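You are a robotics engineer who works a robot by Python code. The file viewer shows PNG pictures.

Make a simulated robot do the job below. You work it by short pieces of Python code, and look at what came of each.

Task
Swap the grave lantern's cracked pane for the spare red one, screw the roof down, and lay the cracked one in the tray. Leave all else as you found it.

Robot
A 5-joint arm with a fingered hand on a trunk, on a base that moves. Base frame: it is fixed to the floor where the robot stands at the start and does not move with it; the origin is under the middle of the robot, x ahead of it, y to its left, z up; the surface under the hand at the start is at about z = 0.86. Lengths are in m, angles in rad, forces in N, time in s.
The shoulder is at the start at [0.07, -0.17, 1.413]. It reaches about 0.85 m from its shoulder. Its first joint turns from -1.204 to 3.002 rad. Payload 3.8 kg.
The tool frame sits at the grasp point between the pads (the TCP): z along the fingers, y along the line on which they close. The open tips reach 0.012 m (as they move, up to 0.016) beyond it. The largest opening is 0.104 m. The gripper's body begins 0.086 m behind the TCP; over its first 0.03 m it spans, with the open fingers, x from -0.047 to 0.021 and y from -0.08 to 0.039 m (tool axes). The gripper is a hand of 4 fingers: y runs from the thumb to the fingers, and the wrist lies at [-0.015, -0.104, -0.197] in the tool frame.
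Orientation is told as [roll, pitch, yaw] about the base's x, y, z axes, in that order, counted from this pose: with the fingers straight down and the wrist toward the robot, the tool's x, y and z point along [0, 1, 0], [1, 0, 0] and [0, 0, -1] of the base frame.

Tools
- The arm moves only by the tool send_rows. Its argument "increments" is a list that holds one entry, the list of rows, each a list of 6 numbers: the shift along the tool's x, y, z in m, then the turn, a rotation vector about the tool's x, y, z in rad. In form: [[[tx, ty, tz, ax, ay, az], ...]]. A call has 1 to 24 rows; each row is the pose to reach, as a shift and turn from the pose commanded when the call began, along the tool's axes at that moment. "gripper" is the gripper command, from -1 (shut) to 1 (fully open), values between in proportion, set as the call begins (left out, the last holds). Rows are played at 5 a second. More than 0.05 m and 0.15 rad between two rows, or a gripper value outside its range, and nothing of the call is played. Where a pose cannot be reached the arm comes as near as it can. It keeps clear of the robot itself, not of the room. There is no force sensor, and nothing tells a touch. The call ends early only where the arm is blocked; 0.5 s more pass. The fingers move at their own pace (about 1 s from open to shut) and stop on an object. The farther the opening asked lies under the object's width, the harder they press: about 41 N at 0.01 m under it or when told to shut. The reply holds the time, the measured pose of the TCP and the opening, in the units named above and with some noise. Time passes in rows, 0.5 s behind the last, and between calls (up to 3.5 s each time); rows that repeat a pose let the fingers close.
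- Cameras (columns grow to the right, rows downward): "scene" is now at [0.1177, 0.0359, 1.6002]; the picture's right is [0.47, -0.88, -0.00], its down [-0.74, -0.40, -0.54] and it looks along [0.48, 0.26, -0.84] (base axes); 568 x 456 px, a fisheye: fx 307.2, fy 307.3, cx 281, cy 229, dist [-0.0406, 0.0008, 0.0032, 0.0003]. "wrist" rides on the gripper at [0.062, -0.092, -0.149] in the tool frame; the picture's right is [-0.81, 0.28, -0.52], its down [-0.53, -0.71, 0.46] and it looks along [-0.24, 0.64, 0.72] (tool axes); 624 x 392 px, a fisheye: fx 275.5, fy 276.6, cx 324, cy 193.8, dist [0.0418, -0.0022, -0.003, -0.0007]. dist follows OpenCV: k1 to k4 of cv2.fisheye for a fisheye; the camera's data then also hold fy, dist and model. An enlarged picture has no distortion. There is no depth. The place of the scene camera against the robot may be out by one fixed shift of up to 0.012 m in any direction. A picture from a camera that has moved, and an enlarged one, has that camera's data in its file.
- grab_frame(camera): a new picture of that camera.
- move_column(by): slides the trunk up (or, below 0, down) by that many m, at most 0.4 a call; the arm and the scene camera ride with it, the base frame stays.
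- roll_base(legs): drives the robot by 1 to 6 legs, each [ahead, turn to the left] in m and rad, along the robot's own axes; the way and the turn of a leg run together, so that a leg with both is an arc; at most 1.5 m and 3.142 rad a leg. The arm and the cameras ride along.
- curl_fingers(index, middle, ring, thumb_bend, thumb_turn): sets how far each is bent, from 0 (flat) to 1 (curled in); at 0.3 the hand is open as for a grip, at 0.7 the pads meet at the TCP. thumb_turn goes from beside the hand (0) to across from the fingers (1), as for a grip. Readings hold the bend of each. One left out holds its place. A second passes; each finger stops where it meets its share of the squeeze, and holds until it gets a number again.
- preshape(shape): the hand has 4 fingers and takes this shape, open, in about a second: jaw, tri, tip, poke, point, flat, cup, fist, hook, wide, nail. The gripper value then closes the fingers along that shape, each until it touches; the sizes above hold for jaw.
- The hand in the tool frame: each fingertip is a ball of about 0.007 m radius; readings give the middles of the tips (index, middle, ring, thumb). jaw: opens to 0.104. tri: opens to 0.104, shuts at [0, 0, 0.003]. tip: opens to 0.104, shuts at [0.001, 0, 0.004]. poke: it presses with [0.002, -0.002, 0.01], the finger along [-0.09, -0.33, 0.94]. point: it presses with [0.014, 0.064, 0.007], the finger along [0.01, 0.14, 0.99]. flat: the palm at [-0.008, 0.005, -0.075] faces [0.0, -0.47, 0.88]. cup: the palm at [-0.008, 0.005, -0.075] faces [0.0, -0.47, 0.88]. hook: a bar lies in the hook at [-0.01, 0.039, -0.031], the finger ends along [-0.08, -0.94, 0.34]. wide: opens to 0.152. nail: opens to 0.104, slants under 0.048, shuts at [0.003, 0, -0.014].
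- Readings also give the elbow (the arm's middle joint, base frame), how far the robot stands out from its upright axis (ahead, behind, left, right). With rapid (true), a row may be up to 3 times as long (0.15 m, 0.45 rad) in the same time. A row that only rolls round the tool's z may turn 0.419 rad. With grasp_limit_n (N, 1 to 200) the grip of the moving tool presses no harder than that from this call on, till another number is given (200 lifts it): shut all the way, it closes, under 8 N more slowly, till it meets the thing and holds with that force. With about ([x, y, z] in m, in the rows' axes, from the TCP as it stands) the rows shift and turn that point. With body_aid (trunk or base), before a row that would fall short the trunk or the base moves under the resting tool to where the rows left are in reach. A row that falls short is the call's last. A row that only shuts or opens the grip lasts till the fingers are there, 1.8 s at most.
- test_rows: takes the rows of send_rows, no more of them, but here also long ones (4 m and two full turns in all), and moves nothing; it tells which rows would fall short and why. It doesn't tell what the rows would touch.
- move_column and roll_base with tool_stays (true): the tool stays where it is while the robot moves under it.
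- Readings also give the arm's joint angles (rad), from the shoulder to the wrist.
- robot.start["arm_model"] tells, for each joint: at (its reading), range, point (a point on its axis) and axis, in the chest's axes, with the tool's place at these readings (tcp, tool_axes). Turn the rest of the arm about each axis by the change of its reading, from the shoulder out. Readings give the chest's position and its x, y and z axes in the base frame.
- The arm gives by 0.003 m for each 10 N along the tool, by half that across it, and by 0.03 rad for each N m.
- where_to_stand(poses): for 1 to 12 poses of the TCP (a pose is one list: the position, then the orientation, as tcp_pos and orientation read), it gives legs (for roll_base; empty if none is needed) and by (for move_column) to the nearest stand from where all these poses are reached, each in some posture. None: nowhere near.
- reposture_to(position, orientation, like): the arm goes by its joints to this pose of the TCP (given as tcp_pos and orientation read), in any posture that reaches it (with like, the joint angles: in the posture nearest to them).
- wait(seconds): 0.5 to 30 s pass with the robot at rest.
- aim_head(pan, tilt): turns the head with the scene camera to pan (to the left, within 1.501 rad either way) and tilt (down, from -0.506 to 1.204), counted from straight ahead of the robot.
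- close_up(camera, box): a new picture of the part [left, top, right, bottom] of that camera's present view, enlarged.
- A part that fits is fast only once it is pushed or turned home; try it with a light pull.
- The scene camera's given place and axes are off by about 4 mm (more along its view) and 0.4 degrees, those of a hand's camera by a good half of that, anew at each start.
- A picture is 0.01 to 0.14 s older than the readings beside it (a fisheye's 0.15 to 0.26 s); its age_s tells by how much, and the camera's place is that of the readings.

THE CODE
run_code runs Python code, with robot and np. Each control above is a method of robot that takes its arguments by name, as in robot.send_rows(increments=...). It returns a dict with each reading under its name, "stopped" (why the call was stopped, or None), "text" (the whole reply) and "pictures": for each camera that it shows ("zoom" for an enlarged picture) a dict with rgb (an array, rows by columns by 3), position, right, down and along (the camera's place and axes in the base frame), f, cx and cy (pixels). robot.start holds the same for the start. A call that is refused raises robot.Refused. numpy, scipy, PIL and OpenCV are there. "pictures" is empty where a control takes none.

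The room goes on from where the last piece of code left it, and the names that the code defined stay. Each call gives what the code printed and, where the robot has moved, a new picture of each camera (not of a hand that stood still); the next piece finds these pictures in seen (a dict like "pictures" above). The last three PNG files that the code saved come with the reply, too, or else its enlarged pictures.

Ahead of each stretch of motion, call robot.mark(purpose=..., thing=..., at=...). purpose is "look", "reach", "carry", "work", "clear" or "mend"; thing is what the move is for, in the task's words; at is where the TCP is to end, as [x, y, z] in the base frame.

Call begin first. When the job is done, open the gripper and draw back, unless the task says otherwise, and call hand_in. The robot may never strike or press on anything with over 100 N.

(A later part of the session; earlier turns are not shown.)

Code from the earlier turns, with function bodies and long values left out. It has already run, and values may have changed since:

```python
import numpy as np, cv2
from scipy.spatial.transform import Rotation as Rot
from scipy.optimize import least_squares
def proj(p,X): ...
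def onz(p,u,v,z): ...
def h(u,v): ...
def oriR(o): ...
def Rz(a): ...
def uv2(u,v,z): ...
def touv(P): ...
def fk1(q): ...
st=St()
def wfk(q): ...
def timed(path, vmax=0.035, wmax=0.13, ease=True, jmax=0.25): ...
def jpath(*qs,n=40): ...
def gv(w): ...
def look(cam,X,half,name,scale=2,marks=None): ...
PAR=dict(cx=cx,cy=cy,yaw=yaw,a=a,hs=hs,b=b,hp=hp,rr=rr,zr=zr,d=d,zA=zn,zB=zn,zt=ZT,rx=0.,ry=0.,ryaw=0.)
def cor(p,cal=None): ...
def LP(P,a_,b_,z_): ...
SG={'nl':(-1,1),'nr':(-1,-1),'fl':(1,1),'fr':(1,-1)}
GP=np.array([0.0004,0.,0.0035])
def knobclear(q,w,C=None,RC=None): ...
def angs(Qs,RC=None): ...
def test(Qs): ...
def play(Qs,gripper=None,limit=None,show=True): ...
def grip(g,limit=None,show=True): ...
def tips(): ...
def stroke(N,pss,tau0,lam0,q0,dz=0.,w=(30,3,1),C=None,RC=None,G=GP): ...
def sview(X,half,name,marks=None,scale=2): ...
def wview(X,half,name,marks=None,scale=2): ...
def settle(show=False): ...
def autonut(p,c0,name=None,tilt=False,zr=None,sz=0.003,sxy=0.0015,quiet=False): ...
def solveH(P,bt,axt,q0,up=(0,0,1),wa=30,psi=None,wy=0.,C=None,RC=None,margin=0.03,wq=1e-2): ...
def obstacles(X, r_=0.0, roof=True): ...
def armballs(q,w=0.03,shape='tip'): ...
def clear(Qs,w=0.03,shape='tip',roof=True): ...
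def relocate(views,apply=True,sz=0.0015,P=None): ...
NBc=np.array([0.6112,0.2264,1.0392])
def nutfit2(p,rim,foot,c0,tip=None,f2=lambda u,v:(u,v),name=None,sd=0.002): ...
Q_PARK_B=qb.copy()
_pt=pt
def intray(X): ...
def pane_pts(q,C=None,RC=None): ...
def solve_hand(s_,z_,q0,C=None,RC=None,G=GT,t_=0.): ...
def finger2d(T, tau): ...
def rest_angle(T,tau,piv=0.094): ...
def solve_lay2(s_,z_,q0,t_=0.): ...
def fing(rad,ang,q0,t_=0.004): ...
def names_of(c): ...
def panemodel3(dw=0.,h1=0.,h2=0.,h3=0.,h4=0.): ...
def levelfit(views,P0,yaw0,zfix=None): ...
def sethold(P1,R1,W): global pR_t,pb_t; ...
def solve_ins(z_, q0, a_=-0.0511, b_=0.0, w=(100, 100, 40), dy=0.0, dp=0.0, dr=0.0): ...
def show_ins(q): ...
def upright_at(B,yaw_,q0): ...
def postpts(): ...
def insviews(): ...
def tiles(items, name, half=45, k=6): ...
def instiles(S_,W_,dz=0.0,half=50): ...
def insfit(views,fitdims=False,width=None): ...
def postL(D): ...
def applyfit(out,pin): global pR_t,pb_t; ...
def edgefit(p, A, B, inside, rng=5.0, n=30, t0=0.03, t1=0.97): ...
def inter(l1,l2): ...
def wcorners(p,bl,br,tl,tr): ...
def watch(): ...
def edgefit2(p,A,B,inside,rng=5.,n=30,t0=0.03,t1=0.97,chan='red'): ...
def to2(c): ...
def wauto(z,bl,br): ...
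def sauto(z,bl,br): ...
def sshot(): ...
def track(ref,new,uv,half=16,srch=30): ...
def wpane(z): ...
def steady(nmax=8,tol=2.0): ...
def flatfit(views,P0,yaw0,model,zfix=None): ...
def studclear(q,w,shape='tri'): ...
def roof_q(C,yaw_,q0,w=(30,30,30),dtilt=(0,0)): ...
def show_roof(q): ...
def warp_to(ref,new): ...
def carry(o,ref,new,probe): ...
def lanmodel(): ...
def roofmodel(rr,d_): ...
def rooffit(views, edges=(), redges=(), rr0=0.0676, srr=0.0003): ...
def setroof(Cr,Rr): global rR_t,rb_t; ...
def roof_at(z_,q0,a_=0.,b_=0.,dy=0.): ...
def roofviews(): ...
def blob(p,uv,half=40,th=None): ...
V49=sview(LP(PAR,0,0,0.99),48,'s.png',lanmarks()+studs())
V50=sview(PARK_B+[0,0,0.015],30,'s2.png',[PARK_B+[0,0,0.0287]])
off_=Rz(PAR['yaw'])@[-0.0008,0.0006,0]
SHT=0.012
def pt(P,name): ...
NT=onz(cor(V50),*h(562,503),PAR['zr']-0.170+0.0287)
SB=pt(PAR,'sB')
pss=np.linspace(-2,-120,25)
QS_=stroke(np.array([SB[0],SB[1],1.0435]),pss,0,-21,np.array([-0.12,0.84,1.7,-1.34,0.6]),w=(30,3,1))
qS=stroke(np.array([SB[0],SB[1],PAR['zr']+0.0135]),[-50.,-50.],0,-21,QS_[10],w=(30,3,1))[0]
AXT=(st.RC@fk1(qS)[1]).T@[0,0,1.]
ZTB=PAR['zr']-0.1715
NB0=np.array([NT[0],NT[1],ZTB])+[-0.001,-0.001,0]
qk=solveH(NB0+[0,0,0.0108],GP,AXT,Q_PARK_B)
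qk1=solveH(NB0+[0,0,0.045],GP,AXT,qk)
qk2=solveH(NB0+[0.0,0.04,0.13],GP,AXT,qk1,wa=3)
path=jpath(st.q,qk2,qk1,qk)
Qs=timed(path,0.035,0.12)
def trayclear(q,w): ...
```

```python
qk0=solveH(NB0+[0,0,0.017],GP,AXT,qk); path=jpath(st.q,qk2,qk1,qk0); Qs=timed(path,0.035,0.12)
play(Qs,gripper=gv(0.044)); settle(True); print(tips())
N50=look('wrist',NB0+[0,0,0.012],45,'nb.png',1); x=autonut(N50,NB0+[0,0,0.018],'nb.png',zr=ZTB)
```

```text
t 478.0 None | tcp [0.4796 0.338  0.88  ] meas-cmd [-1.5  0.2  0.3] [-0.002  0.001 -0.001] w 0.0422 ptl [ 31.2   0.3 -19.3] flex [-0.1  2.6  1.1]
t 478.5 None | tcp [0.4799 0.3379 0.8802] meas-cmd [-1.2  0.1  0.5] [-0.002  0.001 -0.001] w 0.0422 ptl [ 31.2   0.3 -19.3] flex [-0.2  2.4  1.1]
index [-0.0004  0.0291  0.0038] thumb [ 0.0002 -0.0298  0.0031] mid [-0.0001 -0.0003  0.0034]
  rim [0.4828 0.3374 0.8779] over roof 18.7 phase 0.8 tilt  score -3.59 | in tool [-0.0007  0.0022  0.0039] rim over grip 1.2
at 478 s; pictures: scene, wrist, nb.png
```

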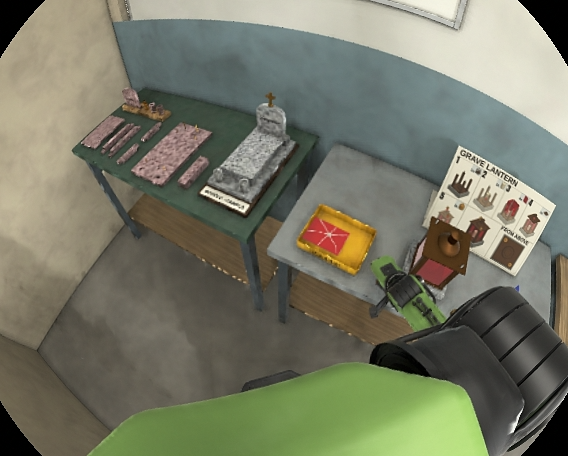

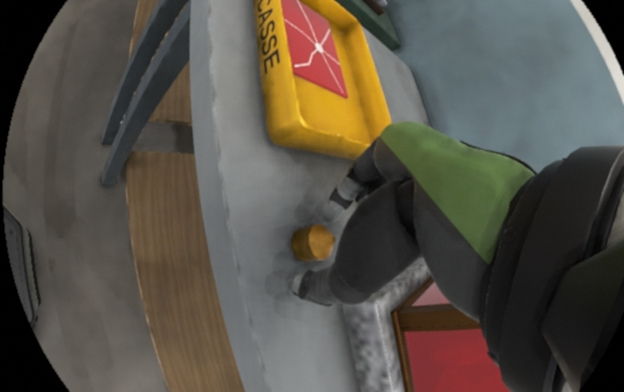

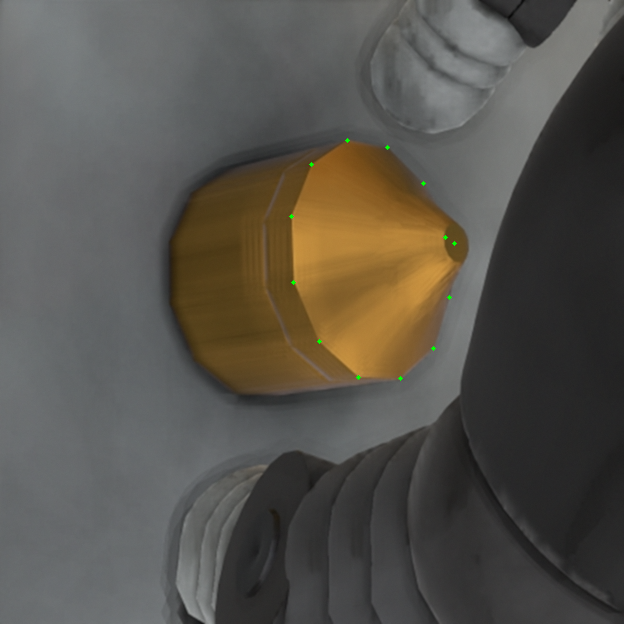

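```python
p_,R_=wfk(st.q); dW=R_@np.array([-0.0007-0.0001,0.0022+0.0003,0.0039-0.0035]); dW[2]=-0.006
qk=solveH(p_+R_@GP+dW,GP,AXT,st.q); play([(st.q+qk)/2,qk],gripper=gv(0.036)); grip(gv(0.016),35); settle(True); print(tips())
def nut_q(B,q0,psi=None,wy=0.,wa=30): return solveH(B,nb_t,nax_t,q0,wa=wa,psi=psi,wy=wy)
N51=look('wrist',NB0+[0,0,0.012],45,'nb.png',1)
nax_t=AXT.copy(); nb_t=GP-AXT*0.0108
p_,R_=wfk(st.q); Bn=p_+R_@nb_t; SBw=SB+[-0.001,-0.001,0]
c1=nut_q(Bn+[0,0,0.04],st.q); c2=nut_q(uv2(0.42,0.47,0.99),c1,wa=5); c3=nut_q(uv2(0.49,0.42,1.065),c2,wa=5)
c5=nut_q(SBw+[0,0,0.008],qS); c4=nut_q(SBw+[0,0,0.022],c5)
for q in (c1,c2,c3,c4,c5): print(np.round(q,3),angs([q])[0].round(1),np.round(touv(wfk(q)[0]),3))
```

```text
t 479.3 None | tcp [0.483  0.3381 0.873 ] meas-cmd [-0.7 -0.2 -0.7] [-0.001  0.002 -0.003] w 0.0334 ptl [ 31.1   0.3 -19.3] flex [-0.3  2.2  1. ]
t 480.6 None | tcp [0.4831 0.338  0.8727] meas-cmd [-0.6 -0.3 -1. ] [-0.001  0.002 -0.003] w 0.0189 ptl [ 31.1   0.3 -19.3] flex [-0.1  2.3  1. ]
t 481.1 None | tcp [0.4831 0.3381 0.8727] meas-cmd [-0.6 -0.2 -1. ] [-0.001  0.002 -0.003] w 0.0185 ptl [ 31.1   0.3 -19.3] flex [-0.1  2.3  1. ]
index [0.0001 0.0149 0.0044] thumb [-0.0005 -0.0173  0.003 ] mid [-0.0002 -0.0012  0.0037]
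[-0.437  0.572  1.786 -0.759  0.32 ] [ 29.1   0.2 -19.2] [0.38  0.452 0.914]
[-0.266  0.642  1.975 -1.263  0.556] [ 10.6   0.2 -19.2] [0.42  0.471 1.004]
[ 0.11   0.717  1.763 -1.856  0.983] [-36.5   0.2 -19.2] [0.49  0.421 1.079]
[ 0.289  0.742  1.428 -1.929  1.179] [-60.4   0.2 -19.2] [0.528 0.377 1.079]
[ 0.251  0.736  1.437 -1.864  1.151] [-56.5   0.2 -19.2] [0.528 0.377 1.065]
at 481 s; pictures: scene, wrist, nb.png
```

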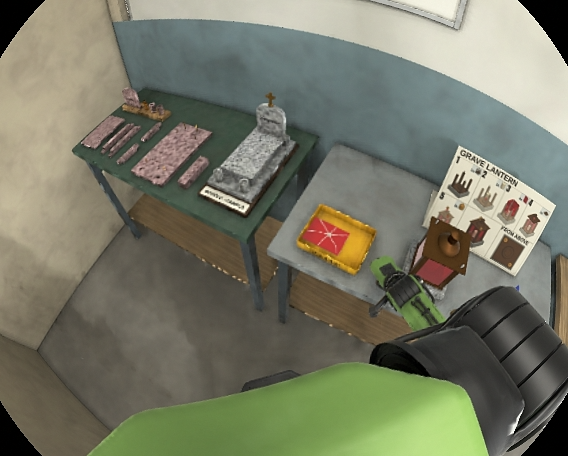

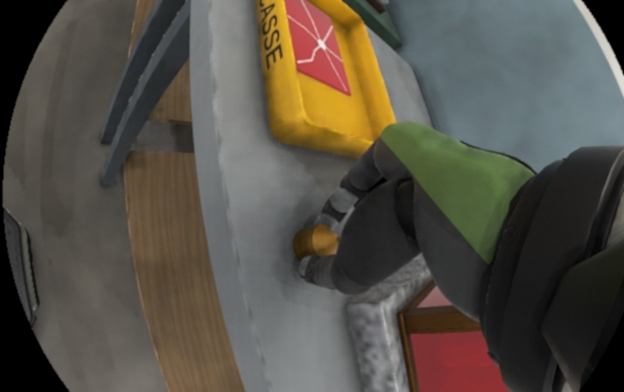

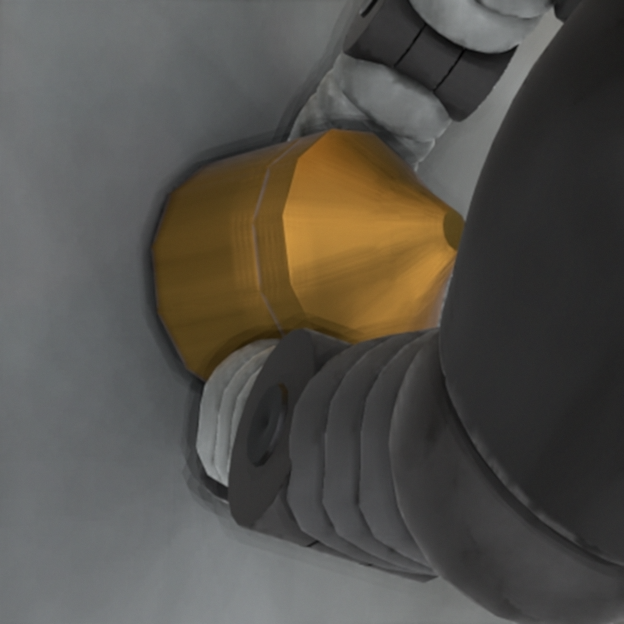

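```python
path=jpath(st.q,c1,c2,c3,c4,c5); Qs=timed(path,0.033,0.125); print(len(Qs),test(Qs[:24]))
def nutclear(q):
    p,R=wfk(q); return obstacles(np.array([p+R@(nb_t+nax_t*0.006)]),0.014)['lantern']
cl=[(clear([q],0.02)['lantern'],round(knobclear(q,0.02),3),nutclear(q),round(np.degrees(np.arccos((wfk(q)[1]@nax_t)[2])),1)) for q in Qs]; print(cl)
assert min(c[0] for c in cl)>0.012 and min(c[1] for c in cl)>0.008 and min(c[2] for c in cl)>0.008
robot.mark(purpose='carry',thing='roof nut',at=[float(v) for v in SB+[0,0,0.005]])
play(Qs); settle(True); print(tips())
p_,R_=wfk(st.q); mk=[p_+R_@nb_t,SB]
N52=wview(SB+[0,0,0.008],45,'w.png',mk); V52=sview(SB,30,'s.png',mk)
```

```text
16 every row is in reach
[(0.038, np.float64(0.128), 0.042, np.float64(0.1)), (0.039, np.float64(0.116), 0.046, np.float64(0.3)), (0.044, np.float64(0.111), 0.055, np.float64(0.4)), (0.057, np.float64(0.107), 0.061, np.float64(0.1)), (0.06, np.float64(0.102), 0.061, np.float64(0.0)), (0.053, np.float64(0.094), 0.053, np.float64(0.8)), (0.046, np.float64(0.085), 0.044, np.float64(1.5)), (0.04, np.float64(0.077), 0.035, np.float64(2.0)), (0.036, np.float64(0.067), 0.028, np.float64(2.2)), (0.034, np.float64(0.062), 0.026, np.float64(1.9)), (0.037, np.float64(0.06), 0.029, np.float64(1.0)), (0.043, np.float64(0.063), 0.035, np.float64(0.6)), (0.042, np.float64(0.058), 0.032, np.float64(0.9)), (0.04, np.float64(0.052), 0.029, np.float64(0.6)), (0.036, np.float64(0.045), 0.024, np.float64(0.0)), (0.023, np.float64(0.037), 0.012, np.float64(0.0))]
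t 484.9 None | tcp [0.609  0.2278 1.0651] meas-cmd [ 1.2 -0.   0.1] [-0.     0.002 -0.005] w 0.0187 ptl [-56.7   0.3 -19.4] flex [0.2 2.4 1.1]
t 485.4 None | tcp [0.609  0.2275 1.0655] meas-cmd [ 1.2 -0.3  0.5] [-0.     0.002 -0.005] w 0.0182 ptl [-56.7   0.3 -19.4] flex [0.  2.3 1.1]
index [0.0007 0.0149 0.0044] thumb [ 0.0001 -0.0168  0.0022] mid [ 0.0004 -0.0009  0.0033]
at 485 s; pictures: scene, wrist, w.png, s.png
```

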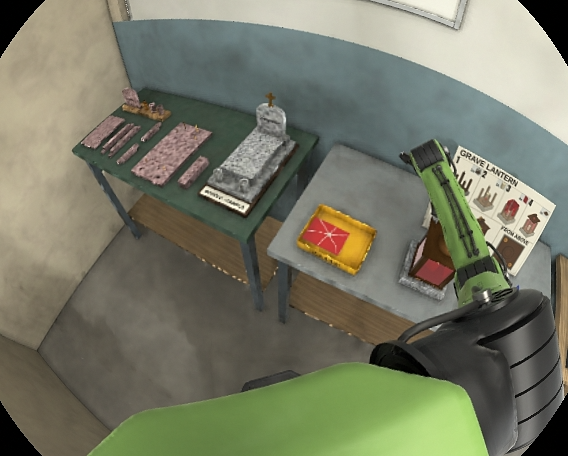

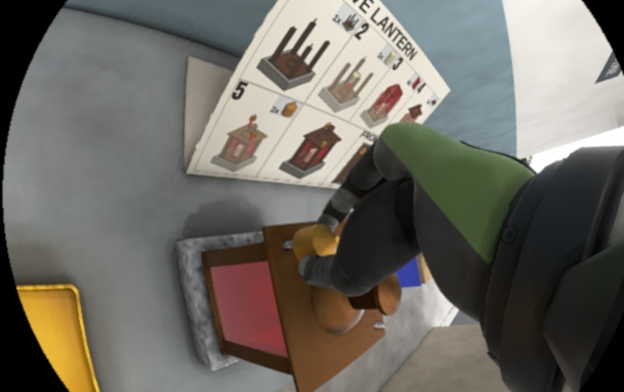

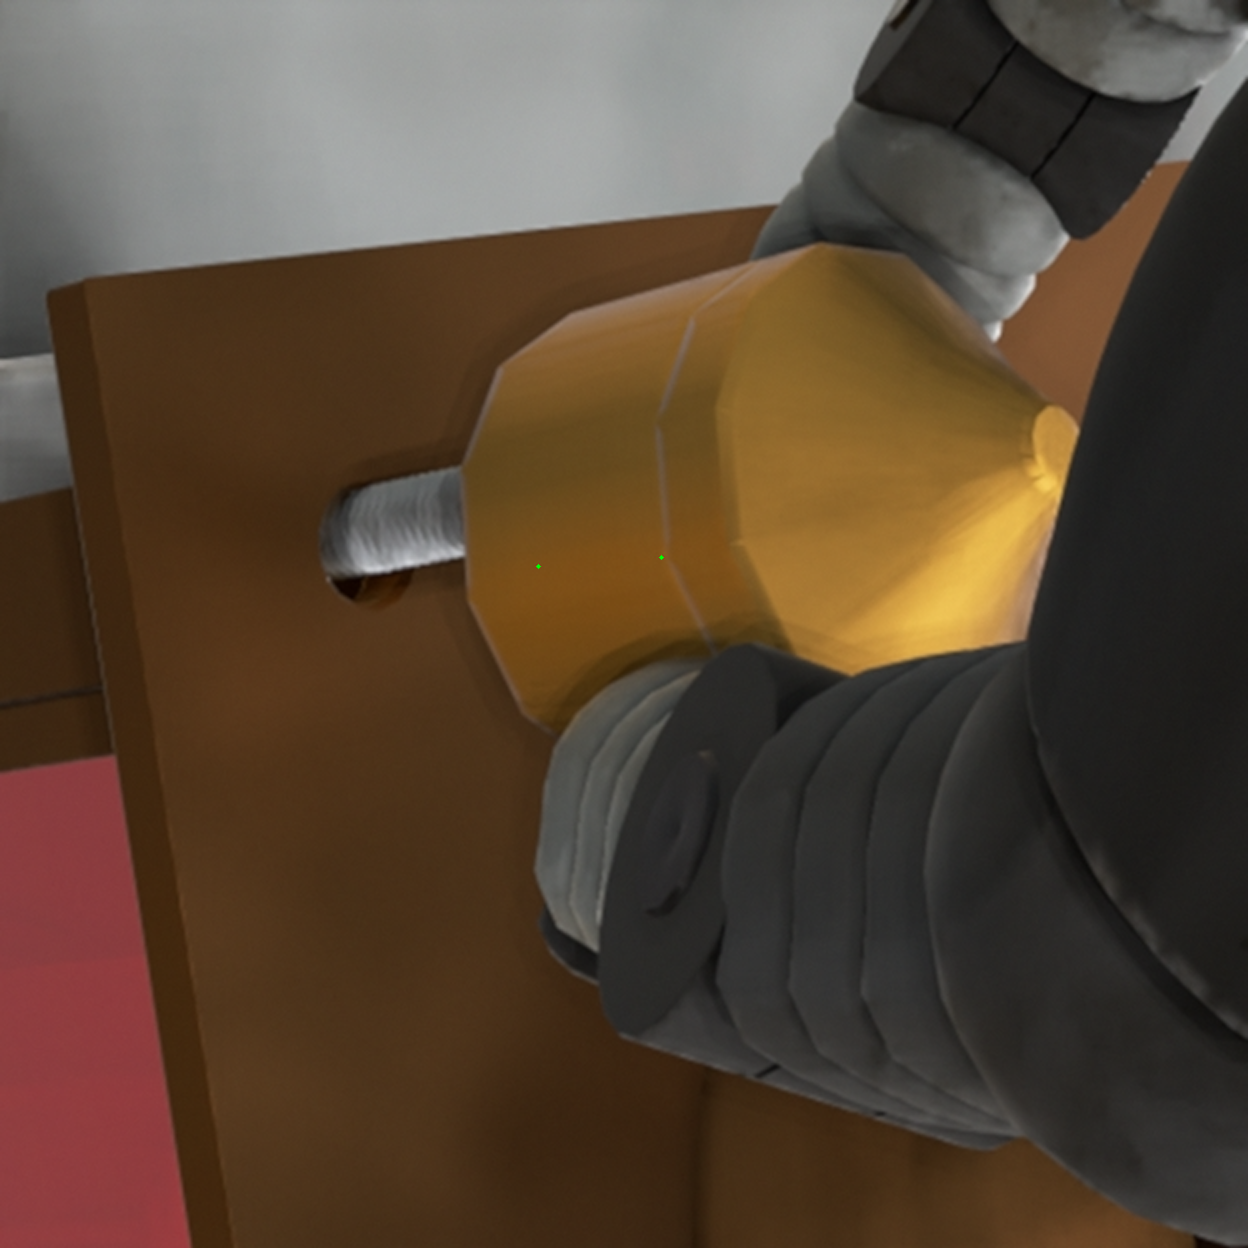

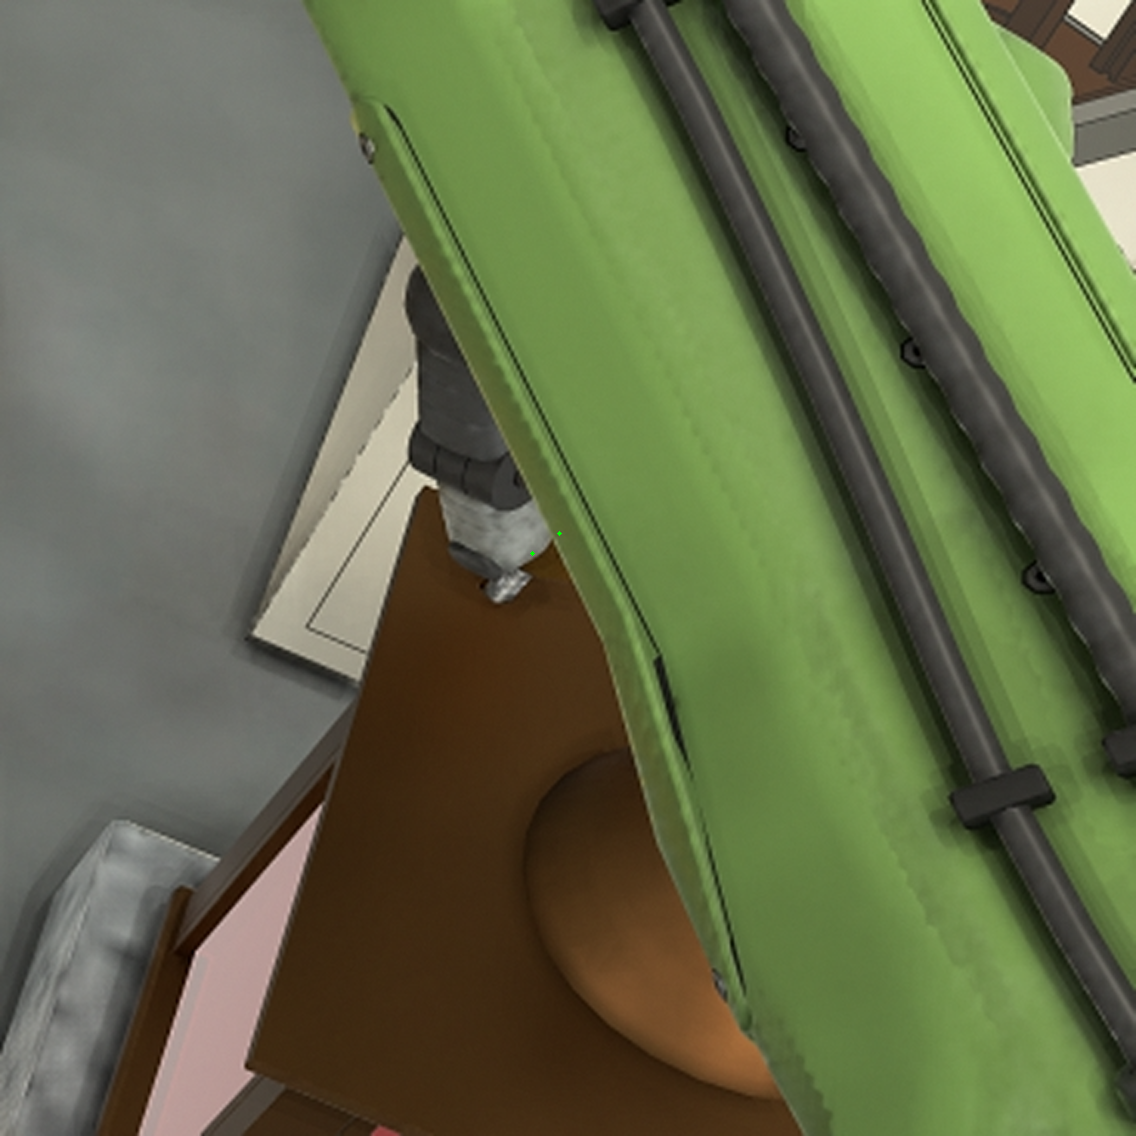

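```python
W52=wview(LP(PAR,0,0.01,1.02),100,'w.png',[pt(PAR,n) for n in ('roof_fl','roof_nl','roof_nr','roof_fr','sA','plate_nl','plate_fl')])
x=nutfit2(N52,[(819,242),(752,289),(719,404),(738,546),(905,254)],[(572,312),(497,370),(460,470),(467,600),(523,714)],p_+R_@(nb_t+nax_t*0.018),tip=(1058,447),f2=h,name='nb.png')
```

```text
rim [0.6093 0.2289 1.0688] tilt [1.2 1.6] phase 5.1 res 3.4
at 485 s; pictures: w.png, nb.png
```

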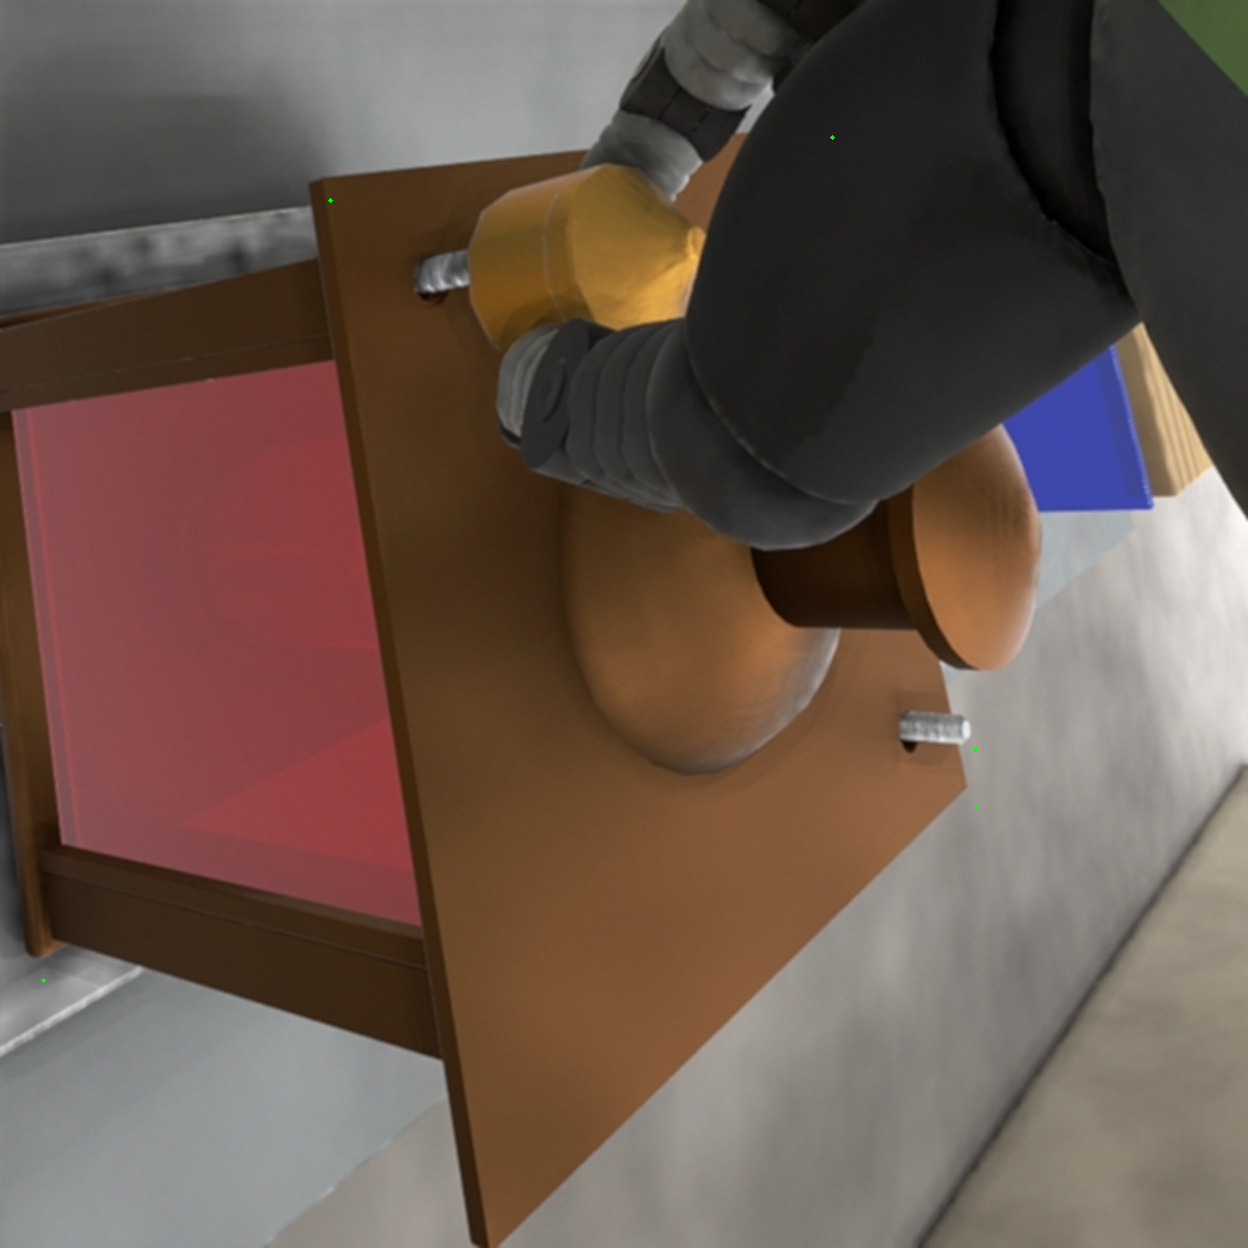

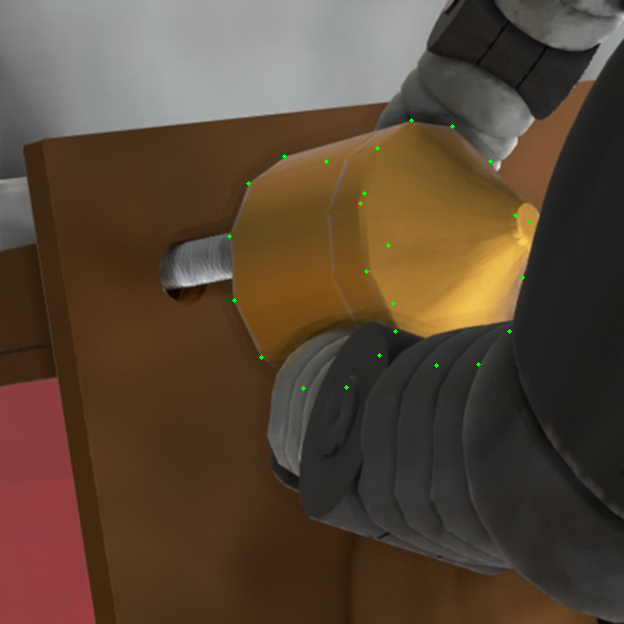

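```python
def lanfit(views,lines=(),srot=0.004):
    # roof pose as this camera sees it; returns a function from lantern coordinates (z over the roof top) to this camera's world
    rr=0.06755; ro=Rz(-PAR['yaw'])@[PAR['rx'],PAR['ry'],0]; Rr=Rz(PAR['ryaw'])
    M={n:ro+Rr@np.array([s_[0]*rr,s_[1]*rr,0]) for n,s_ in SG.items()}; M['sA']=np.array([-PAR['d'],-PAR['d'],SHT]); M['sB']=np.array([PAR['d'],PAR['d'],SHT])
    O=LP(PAR,0,0,PAR['zr']); Rl=Rz(PAR['yaw']); cams=[cor(p) for p,_ in views]
    def T(X,y): return O+y[:3]+Rot.from_rotvec(y[3:6]).apply(Rl@np.array(X))
    def f(y):
        o=[]
        for j,(p,obs) in enumerate(views):
            for n,uv in obs.items(): o.append((np.array(proj(cams[j],T(M[n]+([0,0,y[6]] if n[0]=='s' else 0),y)))-np.array(h(*uv[:2])))/(uv[2] if len(uv)>2 else .4))
        for j,n1,n2,uv in lines:
            a=np.array(proj(cams[j],T(M[n1],y))); b=np.array(proj(cams[j],T(M[n1]*.5+M[n2]*.5,y))); t=(b-a)/np.linalg.norm(b-a); w=np.array(h(*uv[:2]))-a; o.append([(t[0]*w[1]-t[1]*w[0])/.4])
        return np.r_[np.concatenate(o),y[:3]/0.005,y[3:5]/srot,y[5]/0.01,y[6]/0.001]
    s=least_squares(f,np.zeros(7),x_scale=1e-3); print('roof',np.round(s.x*1000,1),'res',np.round(s.fun[:-7],1),'sd',np.round(np.sqrt(np.diag(np.linalg.inv(s.jac.T@s.jac)))*1000,1))
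    return lambda X:T(X,s.x)
Tf=lanfit([(W52,dict(fl=(323,178),nr=(967,787),sA=(966,730,.7))),(N52,dict(fl=(85,279)))],[(1,'fl','fr',(775,205)),(1,'fl','fr',(1186,160)),(0,'nl','nr',(496,1247)),(0,'nr','fr',(940,663)),(1,'fl','nl',(232,1246)),(0,'nl','fl',(490,1244))])
SBc=Tf([PAR['d'],PAR['d'],0]); c=cor(N52); print('stud base',SBc,'pixel',to2(proj(c,SBc)),'top',to2(proj(c,Tf([PAR['d'],PAR['d'],0.008]))))
print('from picture',onz(c,*h(362,531),SBc[2]))
Pt=np.array(N52['rd']['tcp_pos']); Rt=oriR(N52['rd']['orientation'])
def nutinfo(x,S0):
    ax=Rot.from_rotvec([x[4],x[5],0]).as_matrix()[:,2]; b=x[:3]-0.018*ax; g=b+ax*((Pt+Rt@GP-b)@ax)
    o=np.array(c['position']); rad=(b-o)*[1,1,0]; rad/=np.linalg.norm(rad); tan=np.array([-rad[1],rad[0],0])
    print('bottom-stud mm',np.round((b-S0)*1000,2),'radial %.2f tangential %.2f'%((b-S0)@rad*1000,(b-S0)@tan*1000),'axis at grip in tool',np.round(Rt.T@(g-Pt)*1000,2),'grip over bottom %.1f'%((g-b)@ax*1000)); return b,ax
nutinfo(x,SBc)
x=nutfit2(N52,[(819,242),(719,404),(738,546),(905,254)],[(572,312),(497,370),(460,470),(467,600),(523,714)],x[:3],tip=(1058,447),f2=h,name='nb.png',sd=0.01); b,ax=nutinfo(x,SBc)
```

```text
roof [ 3.1 -1.4 -1.4  0.2  0.7 -0.2  0.1] res [-0.  -0.  -0.2  0.1  0.  -0.8 -1.3  0.4  0.4 -0.3 -0.1 -0.2  2.2  2.2] sd [0.  0.1 0.1 1.2 1.2 0.6 0.3]
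stud base [0.6112 0.227  1.0293] pixel (np.float64(369.4087801998004), np.float64(535.6860994891927)) top (np.float64(465.87875726507644), np.float64(516.7333285003584))
from picture [0.6117 0.2274 1.0293]
bottom-stud mm [-2.46  2.23 21.53] radial -1.49 tangential -2.97 axis at grip in tool [ 1.97 -1.22  2.93] grip over bottom 11.3
rim [0.6091 0.2286 1.0686] tilt [1.3 1.4] phase 5.3 res 2.4
bottom-stud mm [-2.5   2.   21.27] radial -1.25 tangential -2.95 axis at grip in tool [ 1.78 -1.04  3.  ] grip over bottom 11.5
at 485 s; pictures: nb.png
```

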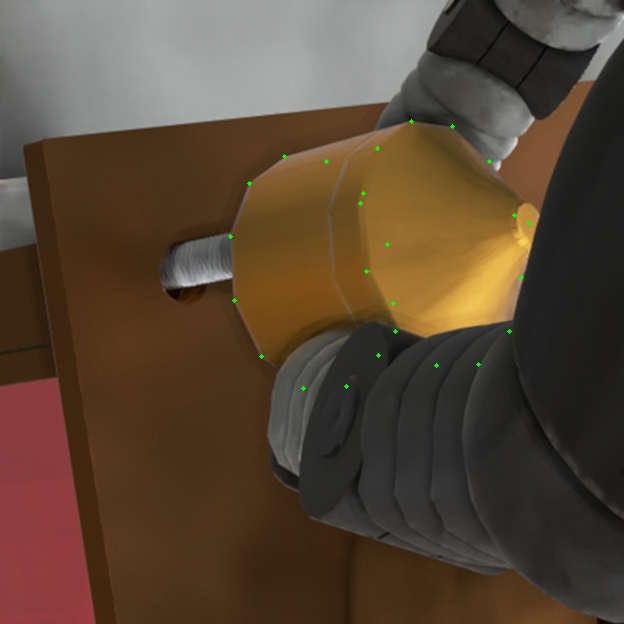

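```python
def setnut(b,ax,S0):
    # keep the hold relative to the commanded pose; the stud's place in the same terms
    global nb_t,nax_t,STUD
    Pt=np.array(Ncur['rd']['tcp_pos']); Rt=oriR(Ncur['rd']['orientation']); nb_t=Rt.T@(b-Pt); p,R=wfk(st.q); nax_t=R.T@ax; STUD=p+R@nb_t+(S0-b); print('stud (commanded terms)',STUD)
Ncur=N52; setnut(b,ax,SBc+[0.0003,0.0001,0])
q1=nut_q(STUD+[-0.0005,0.0004,0.0185],st.q,psi=np.radians(-54),wy=3); q2=nut_q(STUD+[0,0,0.016],q1,psi=np.radians(-54),wy=3); q3=nut_q(STUD+[0,0,0.0147],q2,psi=np.radians(-54),wy=3)
for q in (q1,q2,q3): print(np.round(q,3),angs([q])[0].round(1),np.round(np.degrees((wfk(q)[1]@nax_t)[:2]),1))
play([q1,q2,q3]); settle(True); print(tips())
N53=wview(SB+[0,0,0.008],45,'w.png'); W53=wview(LP(PAR,0,0.005,1.02),105,'w2.png')
```

```text
stud (commanded terms) [0.6104 0.2274 1.0288]
[ 0.19   0.751  1.499 -1.794  1.116] [-50.1  -1.4 -18.7] [-0.  -0.2]
[ 0.186  0.75   1.495 -1.781  1.112] [-49.6  -1.4 -18.7] [-0.  -0.2]
[ 0.183  0.749  1.495 -1.775  1.11 ] [-49.3  -1.4 -18.6] [-0.  -0.3]
t 486.5 None | tcp [0.6103 0.2253 1.0583] meas-cmd [-0.1 -0.9 -0.1] [-0.002  0.001  0.001] w 0.0181 ptl [-49.3  -1.4 -18.7] flex [-0.2  2.1  1.1]
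t 487.0 None | tcp [0.6105 0.2254 1.0584] meas-cmd [ 0.1 -0.8 -0. ] [-0.002  0.001  0.001] w 0.0192 ptl [-49.3  -1.4 -18.7] flex [0.  2.2 1. ]
index [0.     0.0151 0.0041] thumb [ 0.0003 -0.018   0.0031] mid [ 0.0001 -0.0014  0.0036]
at 487 s; pictures: scene, wrist, w.png, w2.png
```

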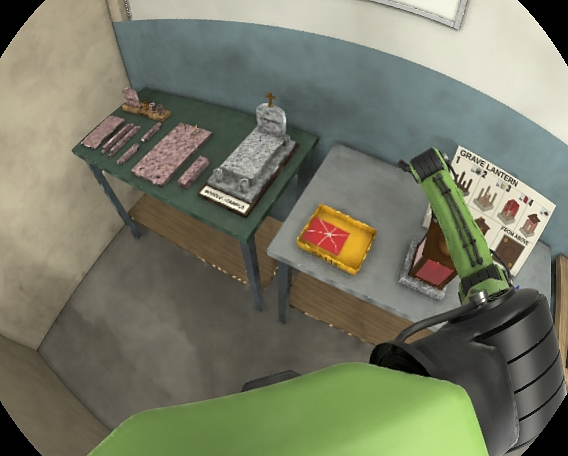

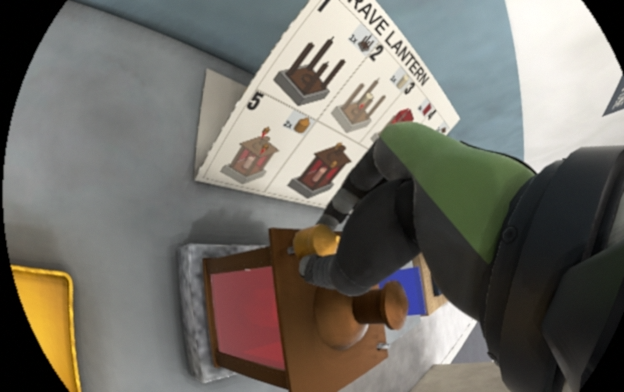

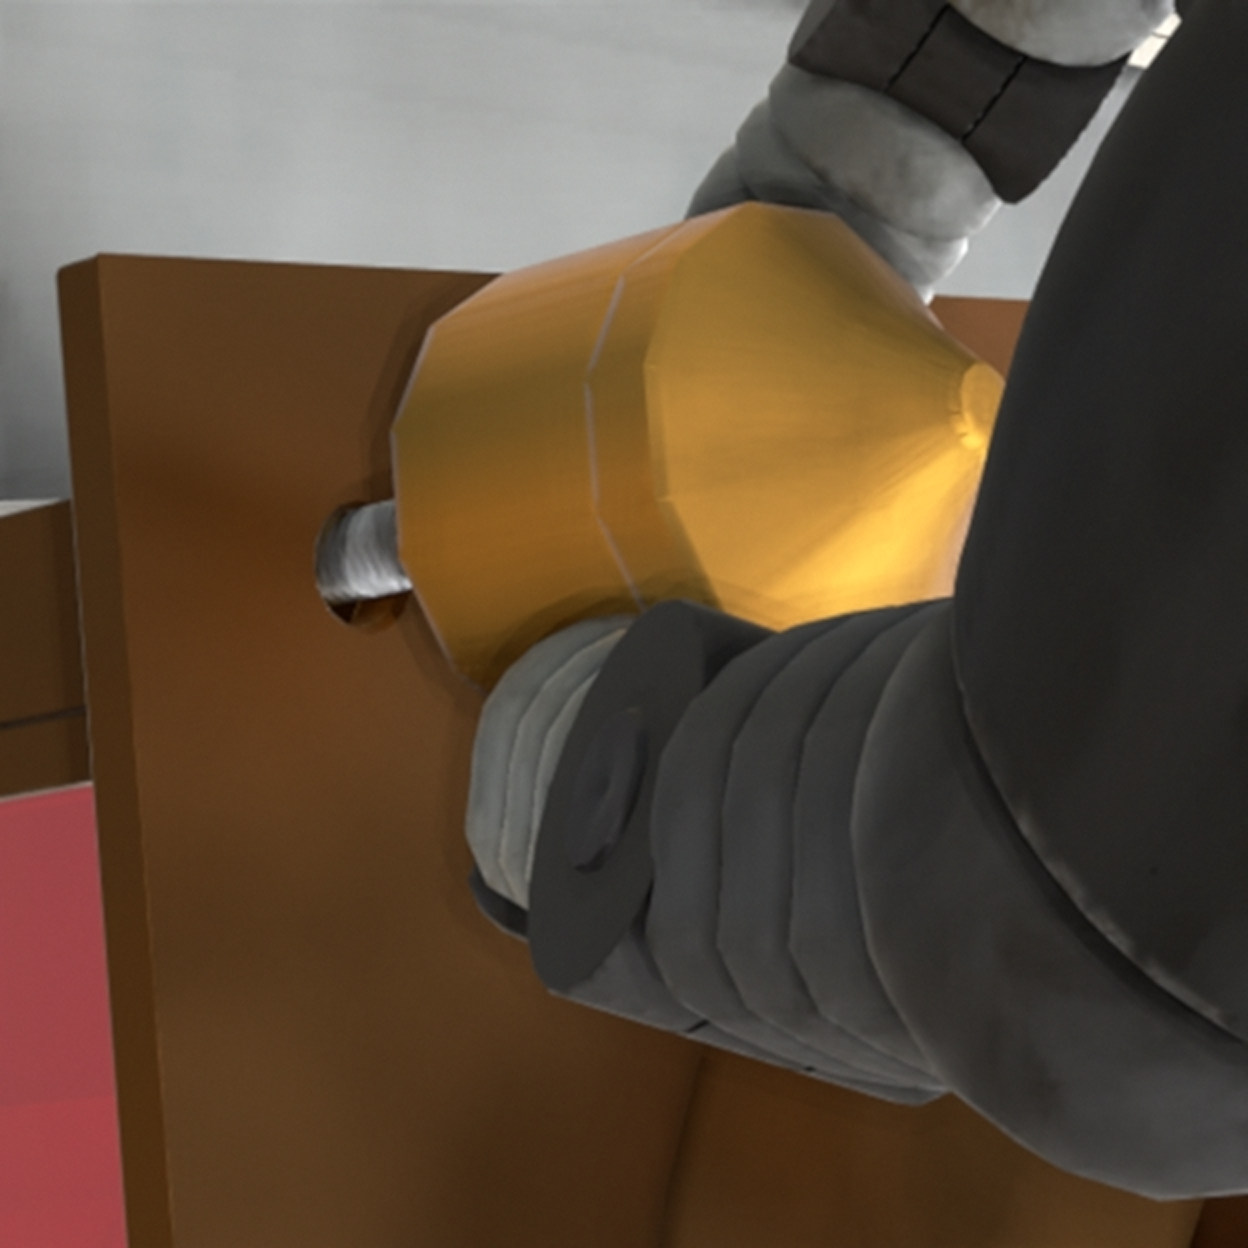

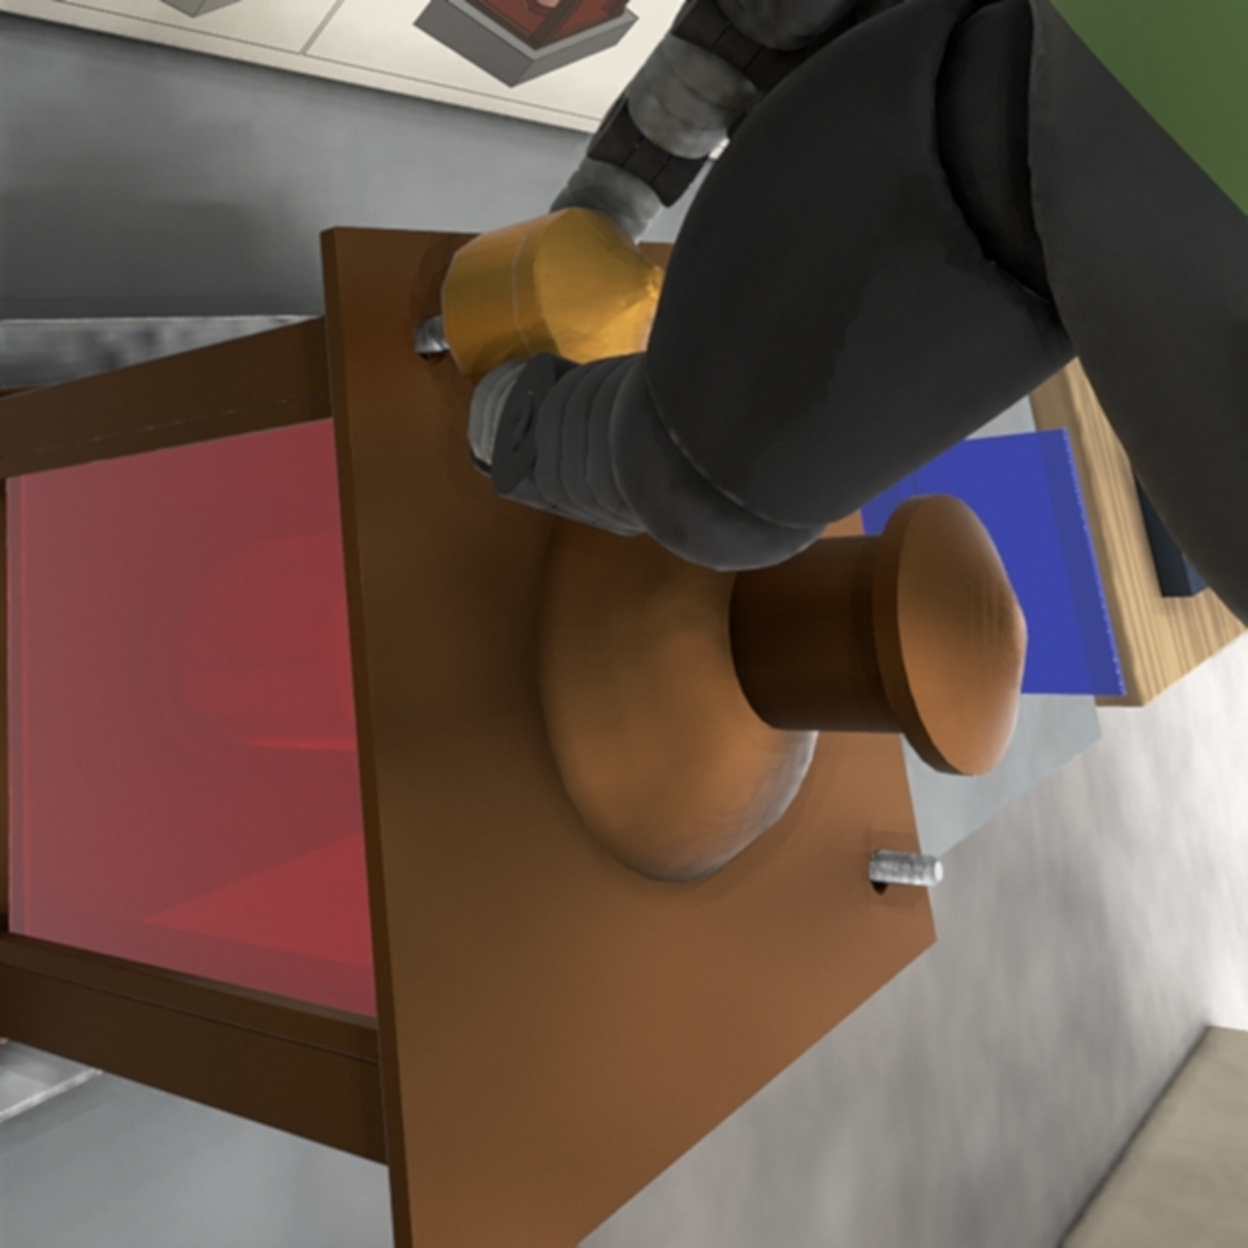

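```python
Tf=lanfit([(W53,dict(fl=(334,226),nr=(936,940),sA=(938,871,.7))),(N53,dict(fl=(99,254)))],[(1,'fl','fr',(490,273)),(1,'fl','fr',(1030,300)),(0,'nl','nr',(577,1247)),(0,'nr','fr',(905,765)),(1,'fl','nl',(174,1246)),(0,'nl','fl',(412,1246))])
SBc=Tf([PAR['d'],PAR['d'],0]); c=cor(N53); print('stud base',SBc,'pixel',to2(proj(c,SBc)),'up',to2(proj(c,Tf([PAR['d'],PAR['d'],0.003]))))
Pt=np.array(N53['rd']['tcp_pos']); Rt=oriR(N53['rd']['orientation']); p_,R_=wfk(st.q)
x=nutfit2(N53,[(750,201),(647,362),(665,500),(836,213)],[(501,273),(429,328),(391,431),(399,562),(455,675)],p_+R_@(nb_t+nax_t*0.018),tip=(986,406),f2=h,name='nb.png',sd=0.01); b,ax=nutinfo(x,SBc)
```

```text
roof [ 2.4 -0.5 -0.1  1.5 -1.4  1.3  0. ] res [ 0.9  0.6  0.   1.5 -0.   0.  -0.6  0.1 -0.1  0.8  0.7  0.3  0.2 -0.6] sd [0.  0.1 0.1 1.2 1.3 0.7 0.3]
stud base [0.6105 0.2279 1.0308] pixel (np.float64(366.65617861303207), np.float64(557.6996903620811)) up (np.float64(404.4666770610513), np.float64(549.4345560721923))
rim [0.6112 0.2272 1.0632] tilt [-0.3  0.5] phase 12.2 res 1.8
bottom-stud mm [ 0.48 -0.84 14.42] radial 0.78 tangential 0.57 axis at grip in tool [ 2.62 -1.04  2.74] grip over bottom 9.8
at 487 s; pictures: nb.png
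```

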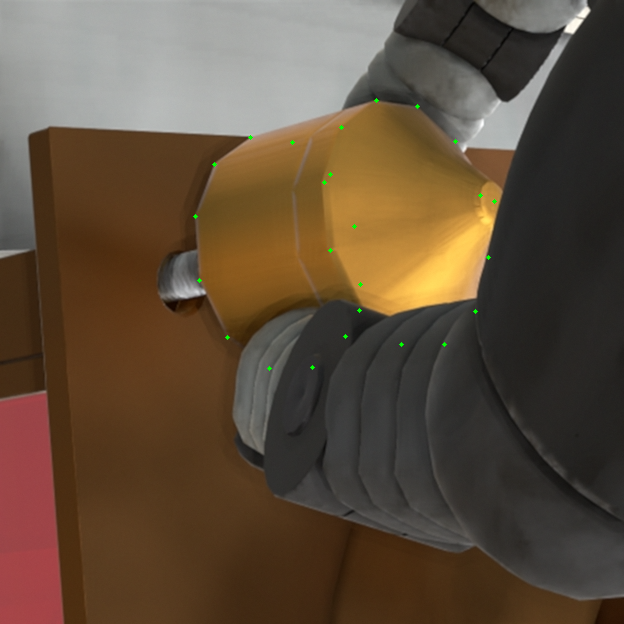

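```python
def camtool(p):
    # tool pose that goes with this picture's own camera place
    Rt=oriR(p['rd']['orientation']); return np.array(p['position'])-Rt@np.array([0.062,-0.092,-0.149]),Rt
x52=nutfit2(N52,[(819,242),(719,404),(738,546),(905,254)],[(572,312),(497,370),(460,470),(467,600),(523,714)],np.array([0.6091,0.2286,1.0686]),tip=(1058,447),f2=h,sd=0.01)
for p,xx in ((N52,x52),(N53,x)):
    P_,R_=camtool(p); ax_=Rot.from_rotvec([xx[4],xx[5],0]).as_matrix()[:,2]; print(np.round((P_-np.array(p['rd']['tcp_pos']))*1000,2),'centre in tool',np.round(R_.T@(xx[:3]-0.009*ax_-P_)*1000,2),'axis',np.round(R_.T@ax_,3),'dist',np.linalg.norm(xx[:3]-np.array(p['position'])),p['f'])
```

```text
rim [0.6091 0.2286 1.0686] tilt [1.3 1.4] phase 5.3 res 2.4
[-0.66 -0.42 -0.77] centre in tool [ 3.08 -1.1   4.41] axis [-0.324  0.026 -0.946] dist 0.18200480501255714 1797.6
[0.52 0.17 0.55] centre in tool [ 2.55 -1.28  4.13] axis [-0.311  0.026 -0.95 ] dist 0.18180636143858853 1797.6
at 487 s; pictures: none, as the robot has not moved
```

```python
o_=np.array(c['position']); rad=(b-o_)*[1,1,0]; rad/=np.linalg.norm(rad); tan=np.array([-rad[1],rad[0],0])
Ncur=N53; setnut(b,ax,SBc+0.0002*tan+0.0001*rad)
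Qs=[]; q=st.q
for z_ in (0.0138,0.0125,0.0105,0.0085):
    q=nut_q(STUD+[0,0,z_],q,psi=np.radians(-49),wy=3); Qs.append(q)
print(angs(Qs).round(1))
play(Qs); settle(True); print(tips())
N54=wview(SB+[0,0,0.008],45,'w.png')
```

```text
stud (commanded terms) [0.6106 0.2286 1.0308]
[[-50.3  -1.5 -18.1]
 [-50.   -1.5 -18.1]
 [-49.5  -1.5 -18.1]
 [-49.1  -1.5 -18.1]]
t 488.3 None | tcp [0.6099 0.2264 1.0525] meas-cmd [-0.1 -0.4  0. ] [ 0.001  0.002 -0.002] w 0.0181 ptl [-49.2  -1.4 -18.1] flex [ 0.1  0.5 -0.7]
t 488.9 None | tcp [0.6099 0.2262 1.0524] meas-cmd [-0.1 -0.6 -0.1] [ 0.002 -0.    -0.002] w 0.0192 ptl [-49.2  -1.4 -18. ] flex [ 0.1  0.3 -0.6]
index [0.0004 0.0148 0.0044] thumb [ 0.0005 -0.0174  0.0019] mid [ 0.0004 -0.0013  0.0032]
at 489 s; pictures: scene, wrist, w.png
```

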